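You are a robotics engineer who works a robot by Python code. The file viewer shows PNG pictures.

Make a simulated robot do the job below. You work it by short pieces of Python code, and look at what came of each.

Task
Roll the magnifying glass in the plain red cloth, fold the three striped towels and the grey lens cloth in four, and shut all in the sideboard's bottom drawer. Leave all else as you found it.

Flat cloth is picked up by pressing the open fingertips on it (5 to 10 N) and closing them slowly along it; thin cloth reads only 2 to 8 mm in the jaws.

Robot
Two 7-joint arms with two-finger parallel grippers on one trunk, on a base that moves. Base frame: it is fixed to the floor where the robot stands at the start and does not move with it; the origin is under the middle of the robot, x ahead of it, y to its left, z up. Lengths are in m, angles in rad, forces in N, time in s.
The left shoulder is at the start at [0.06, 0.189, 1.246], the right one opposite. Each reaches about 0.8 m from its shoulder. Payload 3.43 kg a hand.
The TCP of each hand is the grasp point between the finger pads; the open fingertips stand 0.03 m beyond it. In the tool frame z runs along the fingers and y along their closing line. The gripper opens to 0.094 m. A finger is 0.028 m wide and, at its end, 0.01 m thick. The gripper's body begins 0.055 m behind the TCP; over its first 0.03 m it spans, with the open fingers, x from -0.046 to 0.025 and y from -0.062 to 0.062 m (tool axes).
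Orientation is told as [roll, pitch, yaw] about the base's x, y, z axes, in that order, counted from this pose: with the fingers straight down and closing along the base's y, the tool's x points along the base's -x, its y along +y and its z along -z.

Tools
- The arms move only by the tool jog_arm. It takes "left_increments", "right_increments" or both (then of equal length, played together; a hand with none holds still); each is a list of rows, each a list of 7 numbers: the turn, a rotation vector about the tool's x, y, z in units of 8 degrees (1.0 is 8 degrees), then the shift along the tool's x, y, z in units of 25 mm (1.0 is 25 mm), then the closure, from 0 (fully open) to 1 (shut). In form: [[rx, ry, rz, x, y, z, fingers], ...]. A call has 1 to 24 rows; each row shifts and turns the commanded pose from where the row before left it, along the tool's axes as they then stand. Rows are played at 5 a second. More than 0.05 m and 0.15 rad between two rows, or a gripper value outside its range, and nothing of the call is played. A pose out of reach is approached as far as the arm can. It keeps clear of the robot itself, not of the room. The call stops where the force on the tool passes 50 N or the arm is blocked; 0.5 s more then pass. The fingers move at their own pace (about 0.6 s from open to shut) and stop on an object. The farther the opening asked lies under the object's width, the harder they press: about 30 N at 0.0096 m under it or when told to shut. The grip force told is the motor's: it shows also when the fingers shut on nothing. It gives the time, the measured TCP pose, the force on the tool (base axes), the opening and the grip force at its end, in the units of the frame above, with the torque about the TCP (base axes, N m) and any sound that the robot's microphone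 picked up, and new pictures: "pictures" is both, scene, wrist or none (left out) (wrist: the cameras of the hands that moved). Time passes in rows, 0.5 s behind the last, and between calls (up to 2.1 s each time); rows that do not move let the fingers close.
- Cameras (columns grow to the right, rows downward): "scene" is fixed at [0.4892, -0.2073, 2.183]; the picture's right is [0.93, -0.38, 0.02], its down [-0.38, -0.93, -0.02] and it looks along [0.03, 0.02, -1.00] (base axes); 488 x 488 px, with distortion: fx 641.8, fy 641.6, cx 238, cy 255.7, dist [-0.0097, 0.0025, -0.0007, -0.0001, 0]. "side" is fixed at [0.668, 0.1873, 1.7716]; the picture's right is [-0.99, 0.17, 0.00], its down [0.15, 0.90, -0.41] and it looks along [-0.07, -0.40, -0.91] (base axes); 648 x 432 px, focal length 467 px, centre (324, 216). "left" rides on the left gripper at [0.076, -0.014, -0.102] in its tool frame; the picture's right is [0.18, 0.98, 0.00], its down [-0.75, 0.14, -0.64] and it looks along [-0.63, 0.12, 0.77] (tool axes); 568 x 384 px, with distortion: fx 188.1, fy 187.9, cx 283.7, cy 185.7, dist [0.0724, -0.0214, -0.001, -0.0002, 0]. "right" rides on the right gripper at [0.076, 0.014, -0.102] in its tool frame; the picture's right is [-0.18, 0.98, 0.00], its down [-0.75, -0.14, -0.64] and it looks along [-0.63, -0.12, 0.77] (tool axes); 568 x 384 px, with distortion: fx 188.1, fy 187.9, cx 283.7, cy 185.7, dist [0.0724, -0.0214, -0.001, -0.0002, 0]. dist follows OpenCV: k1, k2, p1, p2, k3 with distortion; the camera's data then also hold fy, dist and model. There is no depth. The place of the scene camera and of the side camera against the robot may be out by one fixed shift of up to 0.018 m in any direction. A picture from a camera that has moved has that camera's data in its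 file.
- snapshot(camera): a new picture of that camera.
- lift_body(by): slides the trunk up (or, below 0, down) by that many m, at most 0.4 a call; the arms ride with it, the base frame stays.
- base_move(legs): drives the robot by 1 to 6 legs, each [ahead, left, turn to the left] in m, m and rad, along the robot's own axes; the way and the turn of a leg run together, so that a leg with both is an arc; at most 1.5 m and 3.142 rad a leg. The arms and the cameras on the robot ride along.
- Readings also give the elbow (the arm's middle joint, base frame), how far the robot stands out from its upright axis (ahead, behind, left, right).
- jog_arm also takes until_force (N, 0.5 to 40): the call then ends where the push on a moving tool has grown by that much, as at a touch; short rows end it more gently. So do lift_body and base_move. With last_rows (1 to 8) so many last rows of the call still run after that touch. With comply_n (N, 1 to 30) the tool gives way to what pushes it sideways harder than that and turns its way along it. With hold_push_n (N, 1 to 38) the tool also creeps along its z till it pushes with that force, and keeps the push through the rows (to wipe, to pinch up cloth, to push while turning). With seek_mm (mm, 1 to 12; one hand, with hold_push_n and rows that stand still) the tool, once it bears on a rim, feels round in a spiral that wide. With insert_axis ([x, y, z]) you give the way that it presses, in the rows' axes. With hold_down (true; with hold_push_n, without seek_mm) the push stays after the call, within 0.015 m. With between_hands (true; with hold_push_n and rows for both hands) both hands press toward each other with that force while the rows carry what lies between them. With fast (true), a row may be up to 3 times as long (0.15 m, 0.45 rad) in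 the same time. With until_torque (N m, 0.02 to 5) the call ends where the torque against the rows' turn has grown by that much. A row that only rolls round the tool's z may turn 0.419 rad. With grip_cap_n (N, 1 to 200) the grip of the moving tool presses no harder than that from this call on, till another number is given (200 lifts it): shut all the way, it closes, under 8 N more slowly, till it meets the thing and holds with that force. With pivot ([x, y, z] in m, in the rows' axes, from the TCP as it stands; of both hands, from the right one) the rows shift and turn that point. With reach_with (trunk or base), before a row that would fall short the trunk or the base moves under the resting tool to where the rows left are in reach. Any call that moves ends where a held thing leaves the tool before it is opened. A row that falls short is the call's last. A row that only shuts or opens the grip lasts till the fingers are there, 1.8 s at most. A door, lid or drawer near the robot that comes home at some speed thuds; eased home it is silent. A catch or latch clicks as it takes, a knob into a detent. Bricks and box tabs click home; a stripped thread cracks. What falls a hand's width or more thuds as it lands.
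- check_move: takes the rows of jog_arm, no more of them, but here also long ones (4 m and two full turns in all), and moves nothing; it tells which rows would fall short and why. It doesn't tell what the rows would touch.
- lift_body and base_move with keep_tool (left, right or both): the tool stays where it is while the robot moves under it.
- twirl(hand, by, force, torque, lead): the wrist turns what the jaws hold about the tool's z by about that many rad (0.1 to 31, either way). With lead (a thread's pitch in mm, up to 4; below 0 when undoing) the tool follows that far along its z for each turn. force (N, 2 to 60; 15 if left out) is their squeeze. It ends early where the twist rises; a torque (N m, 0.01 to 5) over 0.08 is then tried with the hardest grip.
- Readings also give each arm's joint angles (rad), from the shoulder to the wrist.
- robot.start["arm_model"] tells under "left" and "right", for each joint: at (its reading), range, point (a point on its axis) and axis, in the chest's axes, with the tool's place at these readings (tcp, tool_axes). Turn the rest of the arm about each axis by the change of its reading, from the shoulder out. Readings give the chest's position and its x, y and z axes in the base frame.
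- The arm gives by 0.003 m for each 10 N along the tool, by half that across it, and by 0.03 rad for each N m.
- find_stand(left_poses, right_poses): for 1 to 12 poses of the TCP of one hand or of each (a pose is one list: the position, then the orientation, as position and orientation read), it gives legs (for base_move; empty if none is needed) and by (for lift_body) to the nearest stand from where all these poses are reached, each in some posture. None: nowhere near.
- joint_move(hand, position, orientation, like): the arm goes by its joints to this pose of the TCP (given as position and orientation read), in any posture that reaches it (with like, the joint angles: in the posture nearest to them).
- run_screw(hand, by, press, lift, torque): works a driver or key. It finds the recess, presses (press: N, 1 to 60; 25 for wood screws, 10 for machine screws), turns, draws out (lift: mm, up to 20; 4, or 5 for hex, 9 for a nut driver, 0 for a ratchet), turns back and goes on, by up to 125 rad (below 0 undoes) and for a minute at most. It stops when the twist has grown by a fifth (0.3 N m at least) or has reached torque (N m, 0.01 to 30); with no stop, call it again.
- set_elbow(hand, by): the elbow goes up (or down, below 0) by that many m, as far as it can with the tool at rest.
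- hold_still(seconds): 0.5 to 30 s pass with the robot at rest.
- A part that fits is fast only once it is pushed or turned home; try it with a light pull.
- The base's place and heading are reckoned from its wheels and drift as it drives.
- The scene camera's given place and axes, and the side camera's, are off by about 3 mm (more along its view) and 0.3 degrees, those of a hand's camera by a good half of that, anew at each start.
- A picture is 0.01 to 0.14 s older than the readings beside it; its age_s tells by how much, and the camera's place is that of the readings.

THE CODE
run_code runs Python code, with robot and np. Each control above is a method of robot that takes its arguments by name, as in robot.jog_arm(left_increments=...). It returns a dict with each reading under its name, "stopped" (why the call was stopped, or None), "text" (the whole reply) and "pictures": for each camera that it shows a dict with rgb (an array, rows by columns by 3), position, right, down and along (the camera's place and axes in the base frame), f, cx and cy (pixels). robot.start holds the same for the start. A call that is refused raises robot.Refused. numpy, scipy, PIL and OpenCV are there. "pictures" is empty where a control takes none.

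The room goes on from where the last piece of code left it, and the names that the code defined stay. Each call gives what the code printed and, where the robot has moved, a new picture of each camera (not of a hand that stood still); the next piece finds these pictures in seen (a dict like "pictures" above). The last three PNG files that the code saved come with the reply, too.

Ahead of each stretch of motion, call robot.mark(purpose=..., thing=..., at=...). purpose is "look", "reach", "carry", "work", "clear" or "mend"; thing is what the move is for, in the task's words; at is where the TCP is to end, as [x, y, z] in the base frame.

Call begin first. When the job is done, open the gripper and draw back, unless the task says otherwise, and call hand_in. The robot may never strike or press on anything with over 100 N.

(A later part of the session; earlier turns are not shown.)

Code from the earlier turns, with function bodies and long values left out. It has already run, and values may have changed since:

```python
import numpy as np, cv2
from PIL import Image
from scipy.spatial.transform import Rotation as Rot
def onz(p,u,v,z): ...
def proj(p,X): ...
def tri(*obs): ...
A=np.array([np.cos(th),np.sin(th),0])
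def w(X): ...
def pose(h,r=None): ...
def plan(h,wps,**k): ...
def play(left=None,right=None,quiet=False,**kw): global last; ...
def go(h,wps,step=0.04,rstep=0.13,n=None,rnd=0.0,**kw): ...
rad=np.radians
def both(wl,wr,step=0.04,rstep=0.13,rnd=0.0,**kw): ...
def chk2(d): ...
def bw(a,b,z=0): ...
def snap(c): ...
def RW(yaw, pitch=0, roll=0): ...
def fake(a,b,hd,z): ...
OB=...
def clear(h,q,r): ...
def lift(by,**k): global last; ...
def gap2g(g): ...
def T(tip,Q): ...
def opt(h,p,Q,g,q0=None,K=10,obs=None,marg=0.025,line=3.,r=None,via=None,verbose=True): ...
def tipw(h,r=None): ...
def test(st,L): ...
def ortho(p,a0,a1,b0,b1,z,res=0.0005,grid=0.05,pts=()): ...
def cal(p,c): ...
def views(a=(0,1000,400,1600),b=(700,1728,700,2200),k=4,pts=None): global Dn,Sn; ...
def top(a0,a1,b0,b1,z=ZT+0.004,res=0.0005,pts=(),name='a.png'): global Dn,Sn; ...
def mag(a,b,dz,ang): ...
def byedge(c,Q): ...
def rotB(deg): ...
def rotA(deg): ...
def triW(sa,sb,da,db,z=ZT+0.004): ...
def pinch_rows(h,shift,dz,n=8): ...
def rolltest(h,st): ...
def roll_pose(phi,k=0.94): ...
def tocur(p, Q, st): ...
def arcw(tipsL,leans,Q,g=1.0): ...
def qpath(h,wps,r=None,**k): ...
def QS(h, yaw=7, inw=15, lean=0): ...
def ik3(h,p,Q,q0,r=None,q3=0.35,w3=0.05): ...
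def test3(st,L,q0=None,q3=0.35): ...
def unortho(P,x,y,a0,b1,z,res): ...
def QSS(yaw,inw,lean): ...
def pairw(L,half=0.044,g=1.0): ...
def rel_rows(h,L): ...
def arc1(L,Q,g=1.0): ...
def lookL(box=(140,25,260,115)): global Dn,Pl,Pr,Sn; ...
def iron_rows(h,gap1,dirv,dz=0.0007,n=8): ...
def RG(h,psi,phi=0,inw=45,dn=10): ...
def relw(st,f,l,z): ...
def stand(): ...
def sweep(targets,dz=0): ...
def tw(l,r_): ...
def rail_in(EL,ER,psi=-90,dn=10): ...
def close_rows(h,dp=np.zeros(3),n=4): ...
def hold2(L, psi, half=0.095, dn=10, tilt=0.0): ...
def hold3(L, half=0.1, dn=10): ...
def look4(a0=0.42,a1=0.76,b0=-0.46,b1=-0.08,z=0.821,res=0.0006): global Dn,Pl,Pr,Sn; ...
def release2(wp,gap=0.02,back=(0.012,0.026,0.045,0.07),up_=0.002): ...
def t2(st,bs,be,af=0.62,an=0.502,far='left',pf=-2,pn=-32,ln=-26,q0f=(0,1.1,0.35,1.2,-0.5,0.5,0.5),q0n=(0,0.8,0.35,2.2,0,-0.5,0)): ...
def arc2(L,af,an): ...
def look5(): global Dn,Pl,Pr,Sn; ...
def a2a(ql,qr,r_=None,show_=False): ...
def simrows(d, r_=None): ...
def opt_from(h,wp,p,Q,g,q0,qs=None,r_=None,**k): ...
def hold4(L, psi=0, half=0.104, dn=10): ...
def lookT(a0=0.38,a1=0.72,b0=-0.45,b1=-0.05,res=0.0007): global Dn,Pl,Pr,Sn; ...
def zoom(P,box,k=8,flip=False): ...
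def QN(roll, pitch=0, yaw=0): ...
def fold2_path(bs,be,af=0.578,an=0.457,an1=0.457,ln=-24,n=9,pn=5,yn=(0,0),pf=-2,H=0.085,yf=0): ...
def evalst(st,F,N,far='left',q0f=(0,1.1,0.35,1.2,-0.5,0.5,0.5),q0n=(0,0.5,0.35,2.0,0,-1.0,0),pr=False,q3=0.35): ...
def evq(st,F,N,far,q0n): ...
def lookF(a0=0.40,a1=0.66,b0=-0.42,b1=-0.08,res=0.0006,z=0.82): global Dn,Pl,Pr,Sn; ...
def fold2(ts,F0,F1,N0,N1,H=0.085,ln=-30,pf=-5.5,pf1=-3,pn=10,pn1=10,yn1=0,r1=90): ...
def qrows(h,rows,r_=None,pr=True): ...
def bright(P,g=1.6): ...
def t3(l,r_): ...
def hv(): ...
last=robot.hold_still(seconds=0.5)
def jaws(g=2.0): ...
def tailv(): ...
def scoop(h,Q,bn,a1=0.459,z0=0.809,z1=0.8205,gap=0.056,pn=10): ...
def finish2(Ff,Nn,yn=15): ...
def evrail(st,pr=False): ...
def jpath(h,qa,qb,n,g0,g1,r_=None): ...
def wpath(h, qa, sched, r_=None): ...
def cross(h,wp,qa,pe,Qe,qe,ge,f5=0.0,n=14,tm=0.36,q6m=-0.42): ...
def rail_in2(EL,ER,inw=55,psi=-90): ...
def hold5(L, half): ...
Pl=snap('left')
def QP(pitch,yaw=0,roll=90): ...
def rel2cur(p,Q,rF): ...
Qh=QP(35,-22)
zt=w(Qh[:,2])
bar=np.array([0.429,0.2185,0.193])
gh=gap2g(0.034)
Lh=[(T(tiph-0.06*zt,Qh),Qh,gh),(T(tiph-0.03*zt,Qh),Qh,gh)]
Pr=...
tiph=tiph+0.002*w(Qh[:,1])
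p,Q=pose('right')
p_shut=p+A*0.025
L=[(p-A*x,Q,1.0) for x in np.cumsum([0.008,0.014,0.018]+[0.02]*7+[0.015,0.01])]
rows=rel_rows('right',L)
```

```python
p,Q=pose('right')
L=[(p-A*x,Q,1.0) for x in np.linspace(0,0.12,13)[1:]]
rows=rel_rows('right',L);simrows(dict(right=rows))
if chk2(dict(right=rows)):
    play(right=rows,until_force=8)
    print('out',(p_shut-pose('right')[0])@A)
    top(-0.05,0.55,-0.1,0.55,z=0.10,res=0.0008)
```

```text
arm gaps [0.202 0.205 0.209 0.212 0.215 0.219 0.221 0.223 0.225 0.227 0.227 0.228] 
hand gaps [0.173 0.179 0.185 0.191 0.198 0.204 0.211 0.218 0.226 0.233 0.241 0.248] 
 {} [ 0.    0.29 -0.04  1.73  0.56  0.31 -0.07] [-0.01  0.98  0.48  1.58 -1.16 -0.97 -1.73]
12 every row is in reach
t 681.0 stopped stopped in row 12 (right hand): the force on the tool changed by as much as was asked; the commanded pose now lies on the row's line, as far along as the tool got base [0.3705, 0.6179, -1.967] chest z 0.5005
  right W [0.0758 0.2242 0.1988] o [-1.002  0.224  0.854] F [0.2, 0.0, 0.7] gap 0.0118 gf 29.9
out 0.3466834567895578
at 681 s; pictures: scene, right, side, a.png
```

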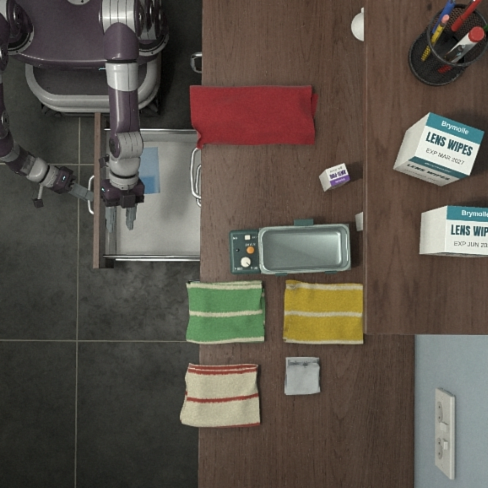

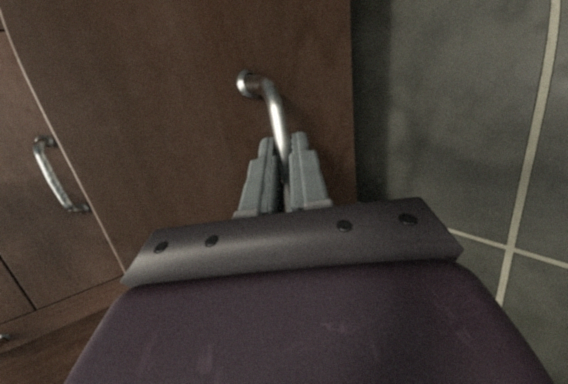

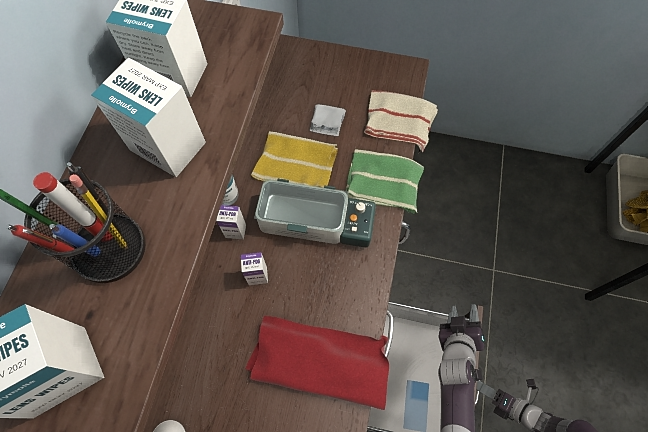

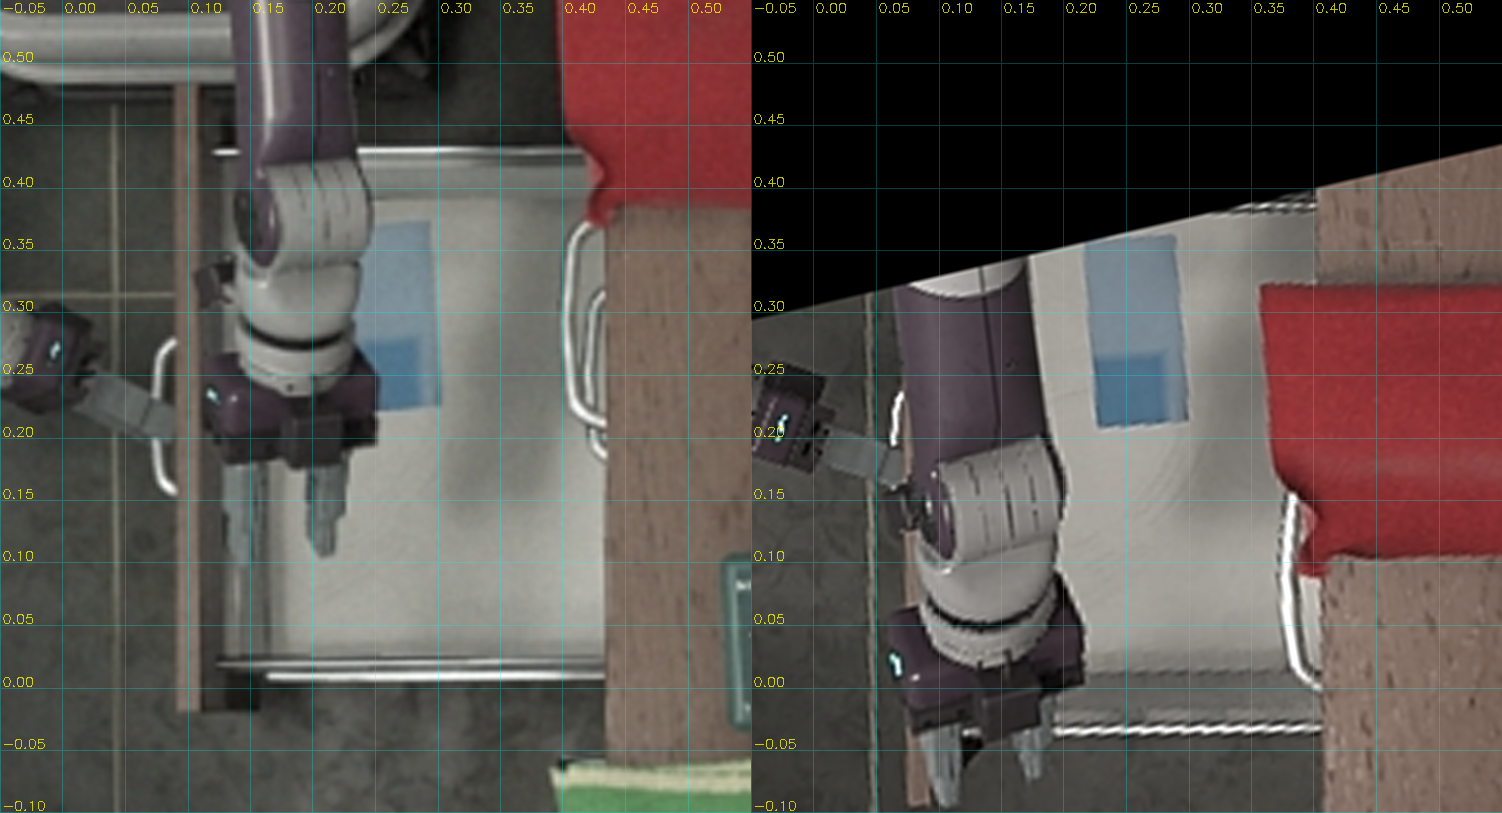

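```python
p,Q=pose('right');t_open=tipw('right');print(t_open)
robot.mark(purpose='clear',thing='bottom drawer handle',at=[float(x) for x in p-Q[:,2]*0.05])
play(right=rel_rows('right',[(p,Q,gh),(p,Q,gh)]+[(p-Q[:,2]*x,Q,gh) for x in(0.012,0.03,0.05)]))
robot.mark(purpose='reach',thing='red roll with the magnifying glass',at=[float(x) for x in bw(0.43,0.31,0.82)])
lift(0.34);PB=snap('right');QB=snap('left')
lift(0.33);PC=snap('right');QC=snap('left')
Image.fromarray(np.vstack([np.hstack([bright(P,1.3)['rgb'] for P in(PB,PC)]),np.hstack([bright(P,1.3)['rgb'] for P in(QB,QC)])])).resize((1988,1344),Image.BICUBIC).save('a.png')
```

```text
[0.0986 0.2129 0.183 ]
t 682.6 stopped None base [0.3706, 0.6178, -1.967] chest z 0.5005
  right W [0.0377 0.2435 0.2265] o [-0.993  0.227  0.853] F [-1.7, -0.2, -0.1] gap 0.0338 gf 0.1
t 687.1 stopped None base [0.3706, 0.6178, -1.967] chest z 0.8406
  left W [0.2593 0.1164 0.9395] o [-0.632 -0.712 -1.328] F [1.2, -0.1, 1.8] gap 0.0389 gf 0.0
  right W [0.0377 0.2436 0.5653] o [-0.993  0.225  0.855] F [-1.6, 0.1, -0.1] gap 0.0338 gf 0.1
t 691.7 stopped None base [0.3706, 0.6178, -1.967] chest z 1.1704
  left W [0.2599 0.1154 1.2696] o [-0.632 -0.712 -1.328] F [1.2, -0.1, 1.7] gap 0.0389 gf 0.1
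  right W [0.0376 0.2436 0.8953] o [-0.993  0.225  0.855] F [-1.7, 0.1, 0.0] gap 0.0338 gf 0.0
at 692 s; pictures: scene, right, left, side, a.png
```

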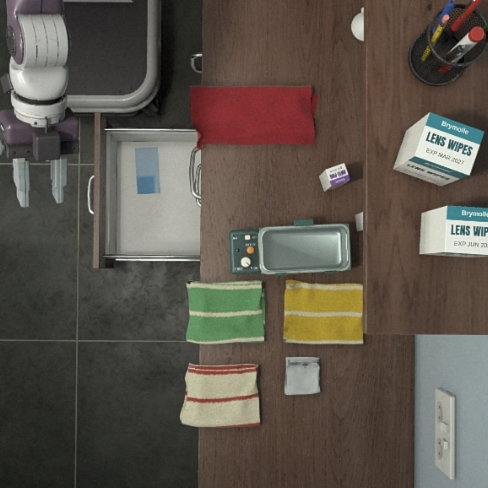

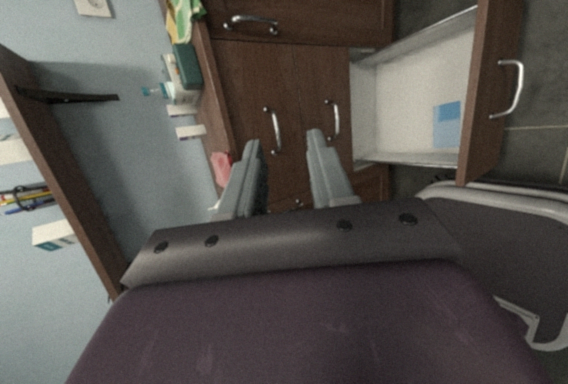

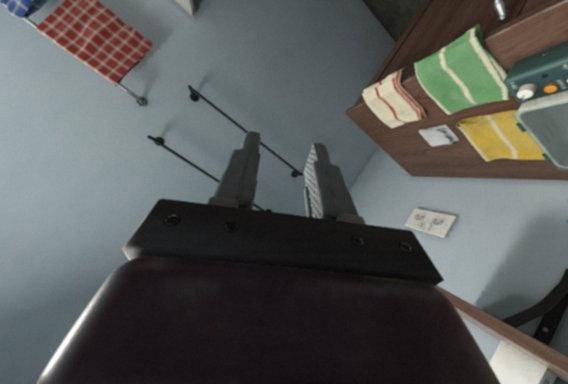

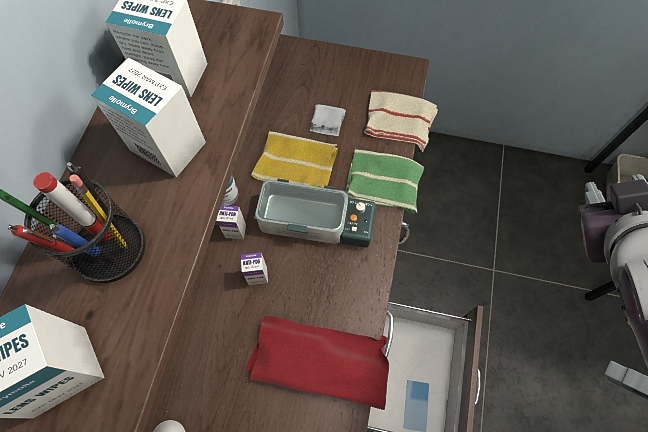

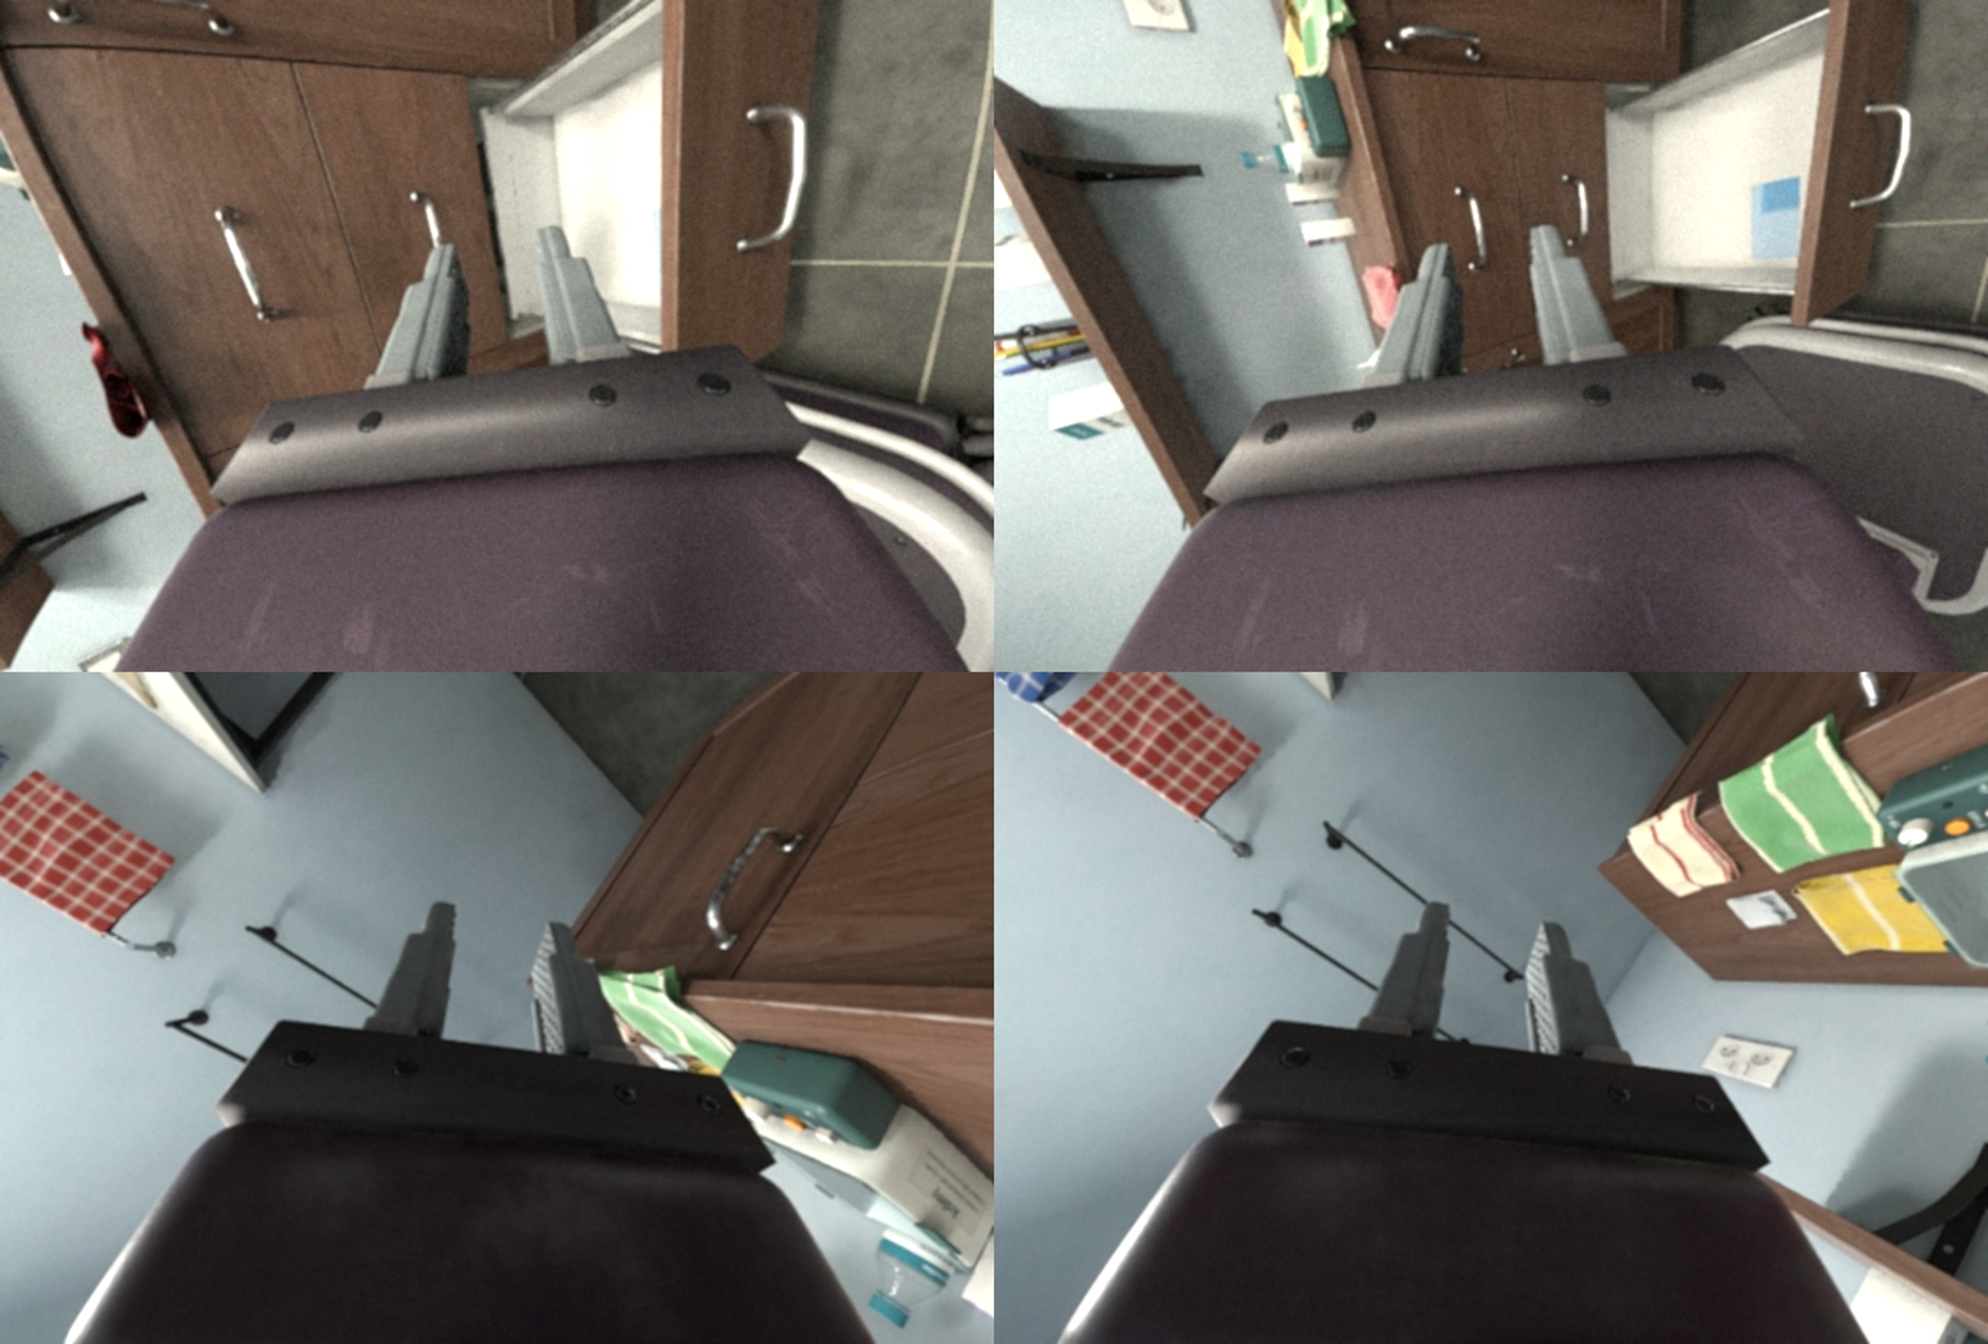

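```python
Sn,Dn=cal(snap('scene'),'scene'),cal(snap('side'),'side')
Image.fromarray(np.hstack([zoom(PB,(250,0,420,220),k=5),zoom(PC,(335,0,505,220),k=5)])).save('a.png')
Image.fromarray(np.hstack([zoom(bright(Sn,1.3),(80,105,215,275),k=6),zoom(bright(Dn,1.3),(360,262,495,432),k=6)])).save('b.png')
```

```text
at 692 s; pictures: a.png, b.png
```

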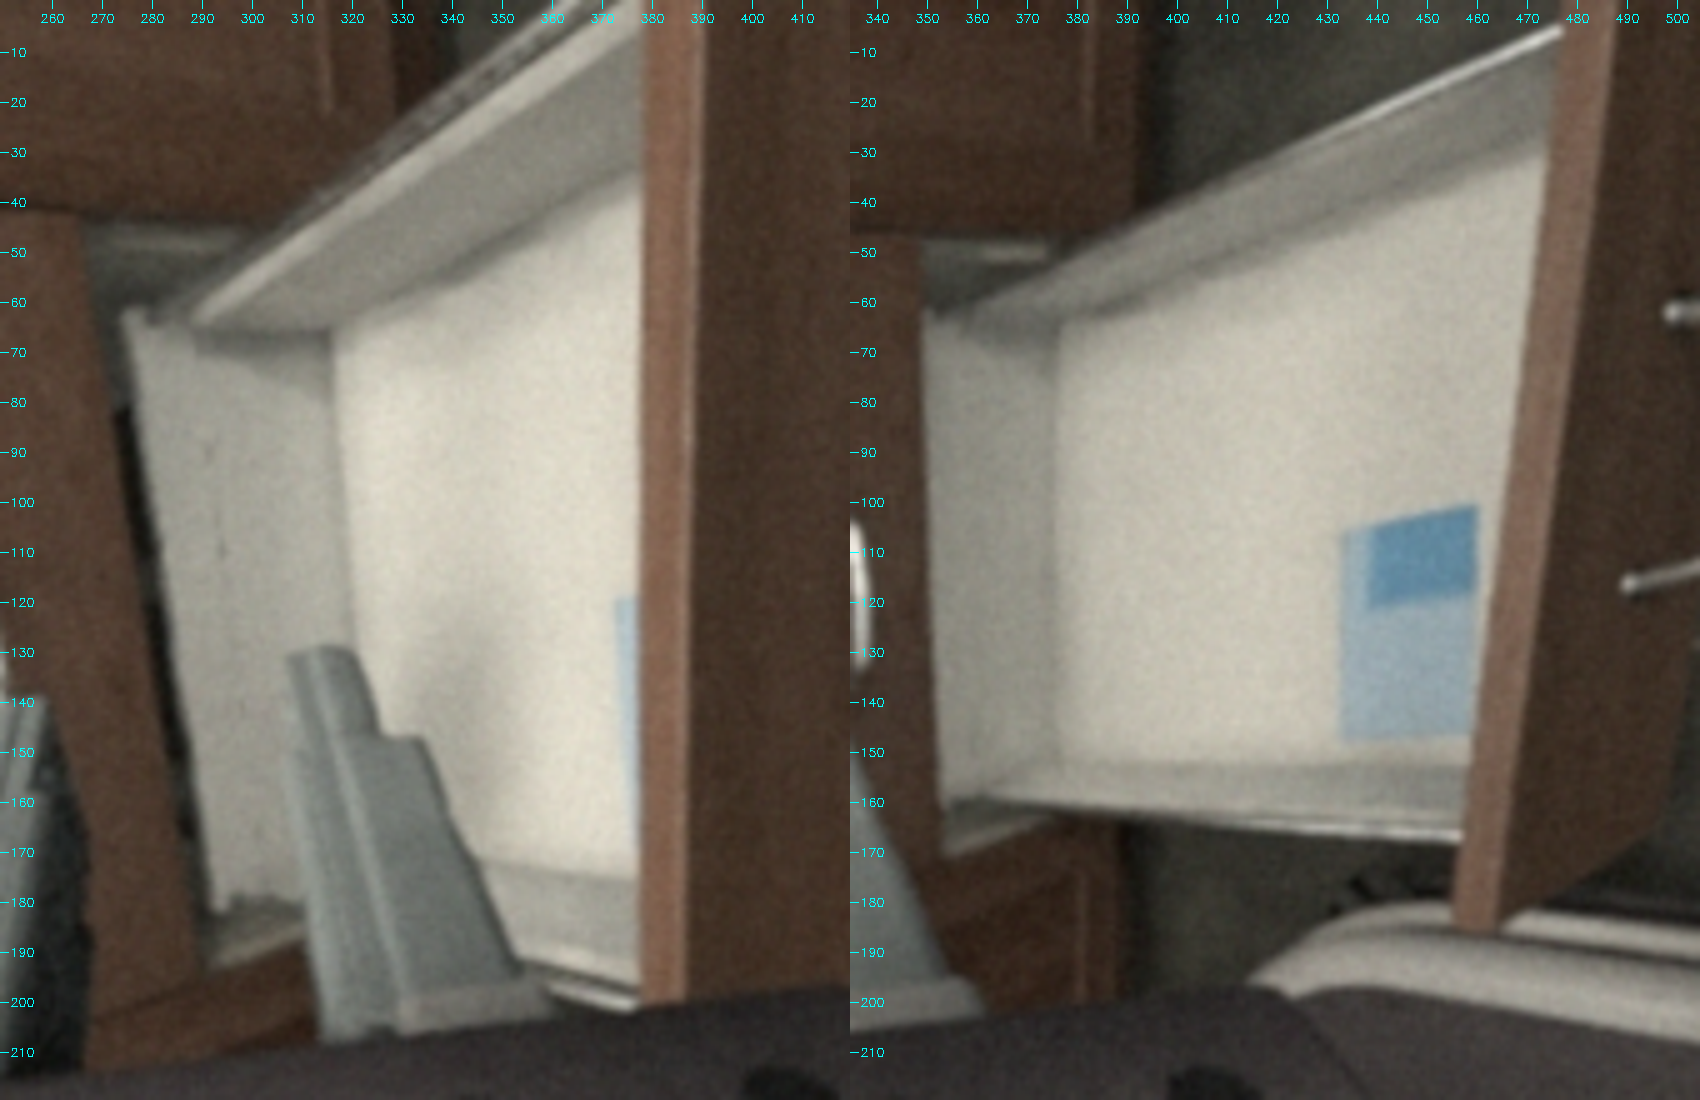

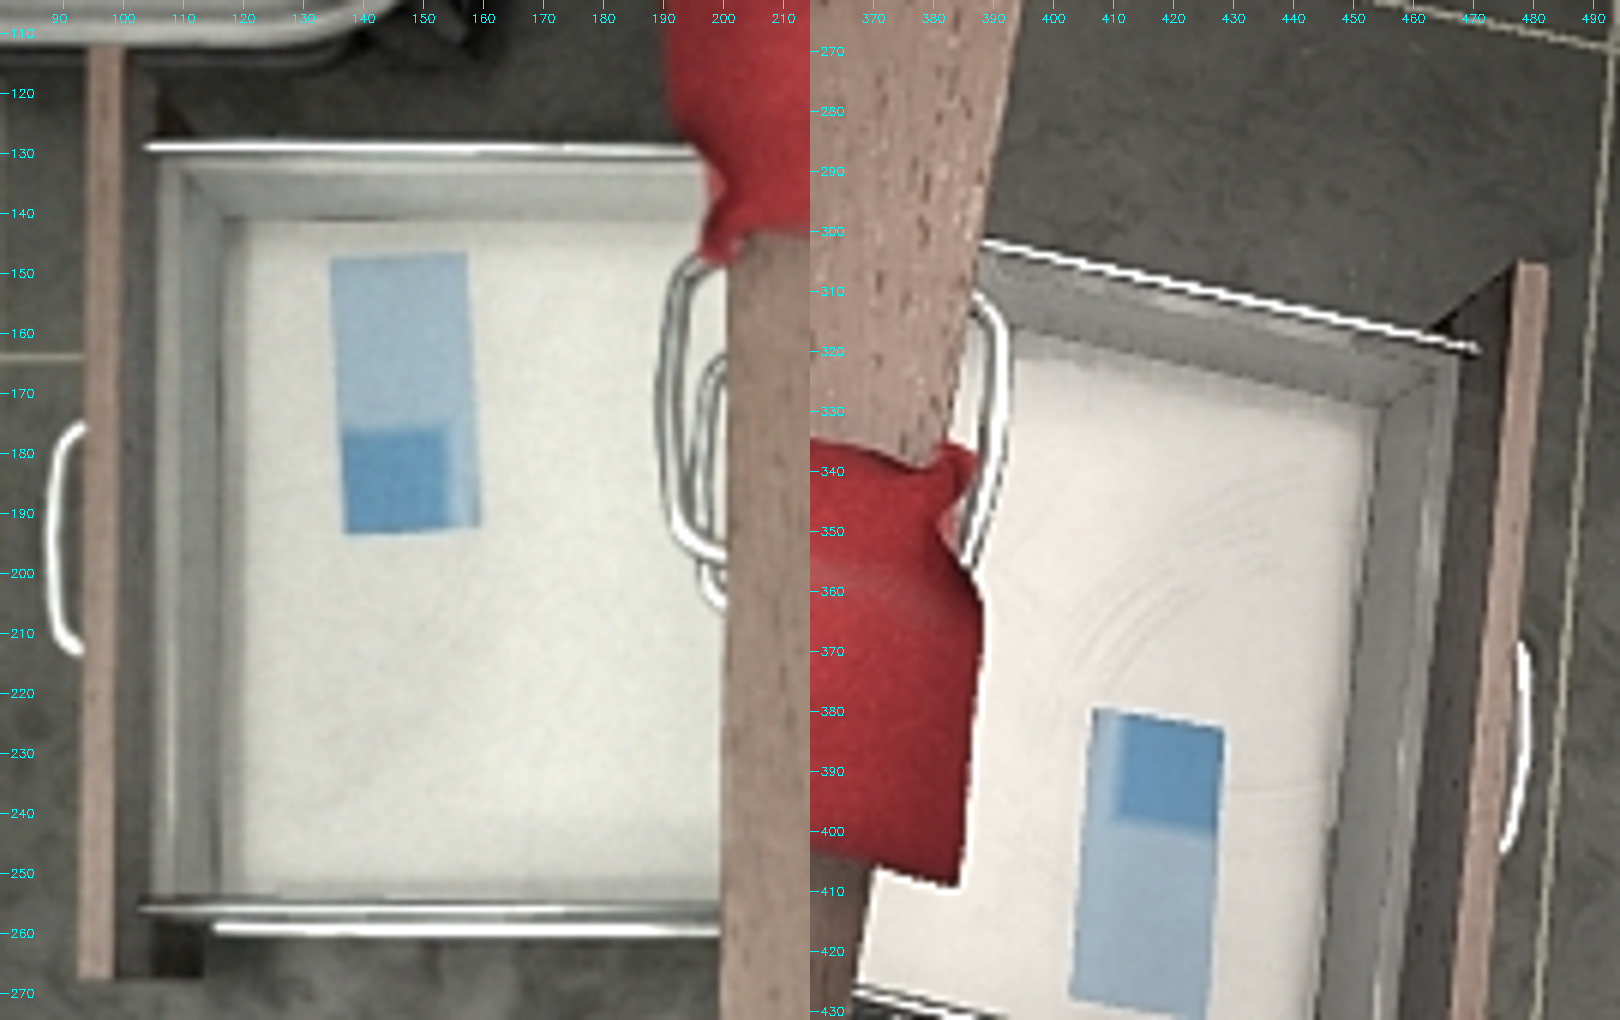

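```python
def tw_(*o):
    X,e=tri(*o);print(w(X).round(3),e);return w(X)
print('blue');tw_((PC,433,106),(PB,373,119.5));tw_((PC,433,106),(Sn,159.5,192),(Dn,406.7,379.5));tw_((PC,432.5,148),(Sn,157,146.5),(Dn,402.7,427.5));tw_((PC,460,100.5),(Sn,137,193.5),(Dn,428.5,383))
print('floor back right');tw_((PC,376.5,64),(PB,316,66))
print('side top back right');tw_((PC,358,63),(PB,289,64.5))
print('floor front right');tw_((Sn,116,254),(Dn,454.5,330))
print('rail right front');tw_((Sn,102.5,256),(Dn,471,320))
print('front top right');tw_((Sn,98.5,267.5),(Dn,477.5,305.5))
for z in(0.09,0.10,0.11):print(z,'floor front left',w(onz(Sn,116.5,140.5,z)).round(3),w(onz(PC,377,151,z)).round(3))
for z in(0.19,0.22,0.25):print(z,'rail left',w(onz(Sn,103.5,129,z)).round(3),w(onz(PC,456,167,z)).round(3),w(onz(PB,377,200.5,z)).round(3),'box top front left',w(onz(Sn,109.5,132.5,z)).round(3))
```

```text
blue
[0.297 0.237 0.099] [0.0, 0.0]
[0.3   0.226 0.102] [0.0119, 0.003, 0.012]
[0.29  0.374 0.108] [0.0135, 0.0042, 0.0116]
[0.227 0.221 0.103] [0.0134, 0.0033, 0.0127]
floor back right
[0.511 0.035 0.103] [0.0004, 0.0004]
side top back right
[0.514 0.028 0.213] [0.0005, 0.0005]
floor front right
[0.174 0.025 0.147] [0.0, 0.0]
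rail right front
[0.158 0.015 0.285] [0.0, 0.0]
front top right
[ 0.158 -0.019  0.34 ] [0.0001, 0.0001]
0.09 floor front left [0.16  0.394 0.09 ] [0.518 0.404 0.09 ]
0.1 floor front left [0.162 0.392 0.1  ] [0.511 0.402 0.1  ]
0.11 floor front left [0.164 0.39  0.11 ] [0.504 0.399 0.11 ]
0.19 rail left [0.137 0.409 0.19 ] [0.185 0.43  0.19 ] [0.226 0.442 0.19 ] box top front left [0.156 0.398 0.19 ]
0.22 rail left [0.143 0.402 0.22 ] [0.174 0.422 0.22 ] [0.206 0.426 0.22 ] box top front left [0.162 0.392 0.22 ]
0.25 rail left [0.149 0.396 0.25 ] [0.164 0.413 0.25 ] [0.185 0.411 0.25 ] box top front left [0.167 0.385 0.25 ]
at 692 s; pictures: none, as the robot has not moved
```

```python
OB.update(dfront=([0.123,-0.008,0.06],[0.147,0.446,0.312]),dwf=([0.14,0.02,0.08],[0.166,0.415,0.215]),dwr=([0.14,0.015,0.08],[0.52,0.035,0.256]),dwl=([0.14,0.402,0.08],[0.52,0.422,0.256]),
          h2=([0.421,0.145,0.428],[0.47,0.292,0.448]),h3=([0.421,0.145,0.67],[0.47,0.292,0.69]))
stC=stand();print(stC)
qr_=np.array(last['right_joint angles']);ql_=np.array([0.86,1.15,0.35,0.85,0,0.85,0.71])
def seq(L,ql_,qr_,q3l=0.3,q3r=0.5):
    for st,tl,Ql,tr,Qr in L:
        r_=fake(*st);ql_,e1_,e2_=ik3('left',T(tl,Ql),Ql,ql_,r_,q3l);qr_,e3_,e4_=ik3('right',T(tr,Qr),Qr,qr_,r_,q3r)
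        D=a2a(ql_,qr_,r_)
        print(ql_.round(2),qr_.round(2),round(max(e1_,e3_),3),'gap',D[:24,:24].min().round(3),D.min().round(3),{'l'+k:v for k,v in clear('left',ql_,r_).items() if v<0.03},{'r'+k:v for k,v in clear('right',qr_,r_).items() if v<0.03})
    return ql_,qr_
Rz90=Rot.from_euler('z',rad(90)).as_matrix()
L=[(stC,(0.69,0.31,0.82),RW(0,-3),(0.46,0.31,0.82),QP(10)),(stC,(0.685,0.31,0.88),RW(0,-5),(0.46,0.31,0.87),QP(25)),(stC,(0.56,0.31,0.90),RW(0,-10),(0.337,0.31,0.89),QP(45)),
   (stC,(0.40,0.29,0.89),RW(0,-15),(0.177,0.29,0.88),QP(62)),(stC,(0.23,0.275,0.88),RW(0,-15),(0.007,0.275,0.87),QP(72))]
for cz,z in((0.70,0.40),(0.55,0.25),(0.55,0.125),(0.48,0.125)): L.append(((-0.2,0.24,0,cz),(0.24,0.355,z),Rz90@RW(0,-15),(0.24,0.132,z),Rz90@QP(75)))
seq(L,ql_,qr_);
```

```text
(np.float64(0.1023679901947226), np.float64(0.7131213042558), np.float64(-89.9114547703719), 1.1704)
[ 0.84  1.13  0.3   0.95 -0.06  0.72  0.77] [-0.74  1.59  0.49  0.44 -1.03 -1.02 -1.04] 0.0 gap 0.142 0.142 {} {}
[ 0.82  0.95  0.3   1.1  -0.09  0.73  0.81] [-0.77  1.19  0.5   0.87 -1.15 -0.8  -0.98] 0.0 gap 0.128 0.128 {} {}
[ 0.58  0.69  0.3   1.65 -0.36  0.43  1.31] [-0.64  0.83  0.5   1.36 -1.45 -0.61 -0.9 ] 0.0 gap 0.155 0.117 {} {}
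[ 0.13  0.65  0.3   1.85 -0.73  0.4   2.13] [-0.39  0.68  0.5   1.57 -1.95 -0.49 -0.71] 0.0 gap 0.164 0.072 {} {}
[-0.31  0.73  0.3   1.7  -0.49  0.55  2.32] [-0.05  0.64  0.5   1.65 -2.37 -0.46 -0.66] 0.0 gap 0.125 0.053 {} {}
[-0.34  0.77  0.3   1.67 -0.48  0.55  2.34] [-0.05  0.63  0.5   1.64 -2.49 -0.44 -0.55] 0.0 gap 0.113 0.046 {} {}
[-0.34  0.77  0.3   1.67 -0.48  0.55  2.34] [-0.05  0.63  0.5   1.64 -2.49 -0.44 -0.55] 0.0 gap 0.113 0.046 {} {}
[-0.34  1.13  0.3   1.46 -0.65  0.41  2.53] [-0.05  1.01  0.5   1.43 -2.17 -0.32 -0.89] 0.0 gap 0.113 0.046 {'ldwf': 0.014, 'ldwl': 0.029} {'rdwf': 0.028, 'rdwr': 0.003}
[-0.34  0.92  0.3   1.6  -0.57  0.47  2.44] [-0.05  0.79  0.5   1.57 -2.34 -0.37 -0.72] 0.0 gap 0.113 0.046 {'ldwf': 0.014, 'ldwl': 0.029} {'rdwf': 0.028, 'rdwr': 0.003}
at 692 s; pictures: none, as the robot has not moved
```

```python
QFm=RW(0,-3);gm=gap2g(0.04)
Ll=opt('left',T((0.688,0.31,0.875),QFm),QFm,gm,q0=np.array((0.84,1.05,0.3,1.05,-0.06,0.72,0.77)),K=16,marg=0.04,via=bw(0.52,0.25,1.03))
Qs_=QP(10)
Lr=opt('right',T((0.395,0.315,0.812),Qs_),Qs_,gap2g(0.06),q0=np.array((-0.65,1.4,0.5,0.9,-1.0,-1.1,-1.1)),K=16,marg=0.03)
d=both(Ll,Lr,step=0.035,rstep=0.12);print(len(d['left']));simrows(d)
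print(np.array([np.r_[w(x[0]+0.03*x[1][:,2]),w(y[0]+0.03*y[1][:,2])] for x,y in zip(Ll,Lr)]).round(3)[1::2])
ok=chk2(d)
```

```text
left end [ 0.84  1.13 -0.    1.23 -0.05  0.75  0.77] err 0.0 off line 0.011 clear {}
right end [-0.63  1.57  0.25  1.   -1.01 -1.21 -1.3 ] err 0.0 off line 0.004 clear {}
17
arm gaps [0.228 0.228 0.228 0.227 0.226 0.224 0.221 0.218 0.214 0.209 0.203 0.197
 0.189 0.182 0.175 0.168 0.161] 
hand gaps [0.279 0.282 0.287 0.29  0.295 0.299 0.305 0.308 0.303 0.298 0.294 0.29
 0.287 0.284 0.283 0.282 0.283] 
 {} [ 0.84  1.13 -0.01  1.23 -0.05  0.75  0.77] [-0.63  1.56  0.27  0.99 -1.01 -1.21 -1.29]
[[0.332 0.125 1.174 0.103 0.241 0.869]
 [0.402 0.166 1.107 0.145 0.251 0.86 ]
 [0.465 0.205 1.049 0.188 0.262 0.852]
 [0.521 0.238 1.    0.23  0.273 0.843]
 [0.571 0.264 0.959 0.272 0.283 0.835]
 [0.615 0.284 0.924 0.314 0.293 0.826]
 [0.654 0.299 0.897 0.355 0.303 0.818]
 [0.688 0.31  0.875 0.395 0.315 0.812]]
17 every row is in reach
at 692 s; pictures: scene, side
```

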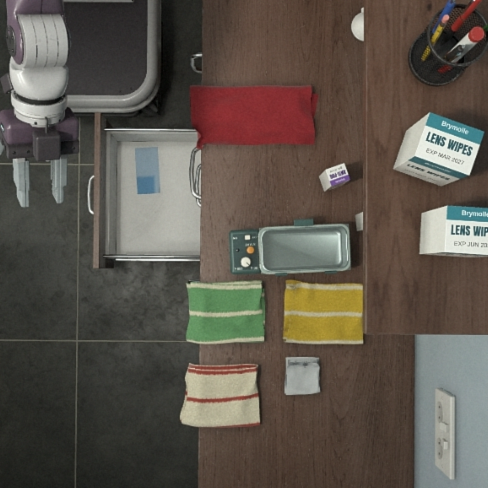

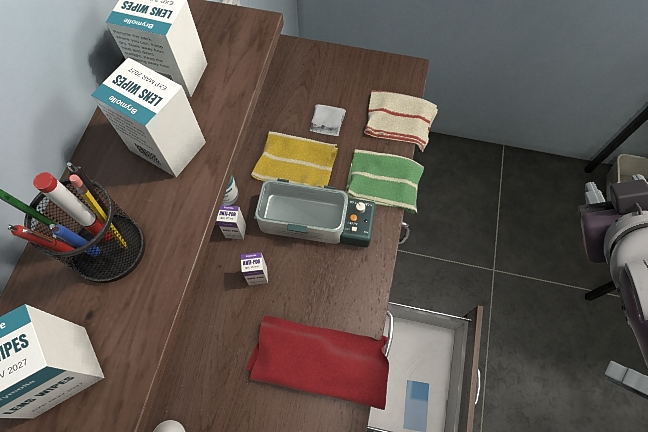

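```python
play(left={k:v for k,v in d.items()}['left'][:14],right=d['right'][:14]);Pl0,Pr0=snap('left'),snap('right')
dl=[x for x in Ll[-3:]];dr=[x for x in Lr[-3:]]
play(**both(dl,dr,step=0.03))
lookF(a0=0.40,a1=0.76,b0=0.2,b1=0.42,res=0.0006,z=0.825)
Image.fromarray(np.vstack([np.hstack([zoom(bright(P,1.5),(170,0,400,200),k=4) for P in(Pl0,Pl)]),np.hstack([zoom(bright(P,1.5),(170,20,400,220),k=4) for P in(Pr0,Pr)])])).save('a.png')
```

```text
t 695.4 stopped None base [0.3706, 0.6178, -1.967] chest z 1.1705
  left W [0.6046 0.2827 0.9625] o [-0.082 -0.052 -0.707] F [0.6, 0.2, -0.3] gap 0.0389 gf 0.1
  right W [0.3091 0.2986 0.8294] o [-1.328  0.014  1.143] F [-2.4, -1.0, -0.8] gap 0.0547 gf 0.1
t 696.8 stopped None base [0.3705, 0.6178, -1.967] chest z 1.1705
  left W [0.6851 0.3094 0.9051] o [-0.004 -0.047 -0.396] F [0.2, 0.1, -0.3] gap 0.0389 gf 0.1
  right W [0.3642 0.3157 0.8174] o [-1.398  0.     1.175] F [-2.6, -1.0, -1.0] gap 0.0607 gf 0.1
[0.6865 0.3093 0.8751] [0.3938 0.3158 0.8122]
at 697 s; pictures: scene, right, left, side, b.png, a.png
```

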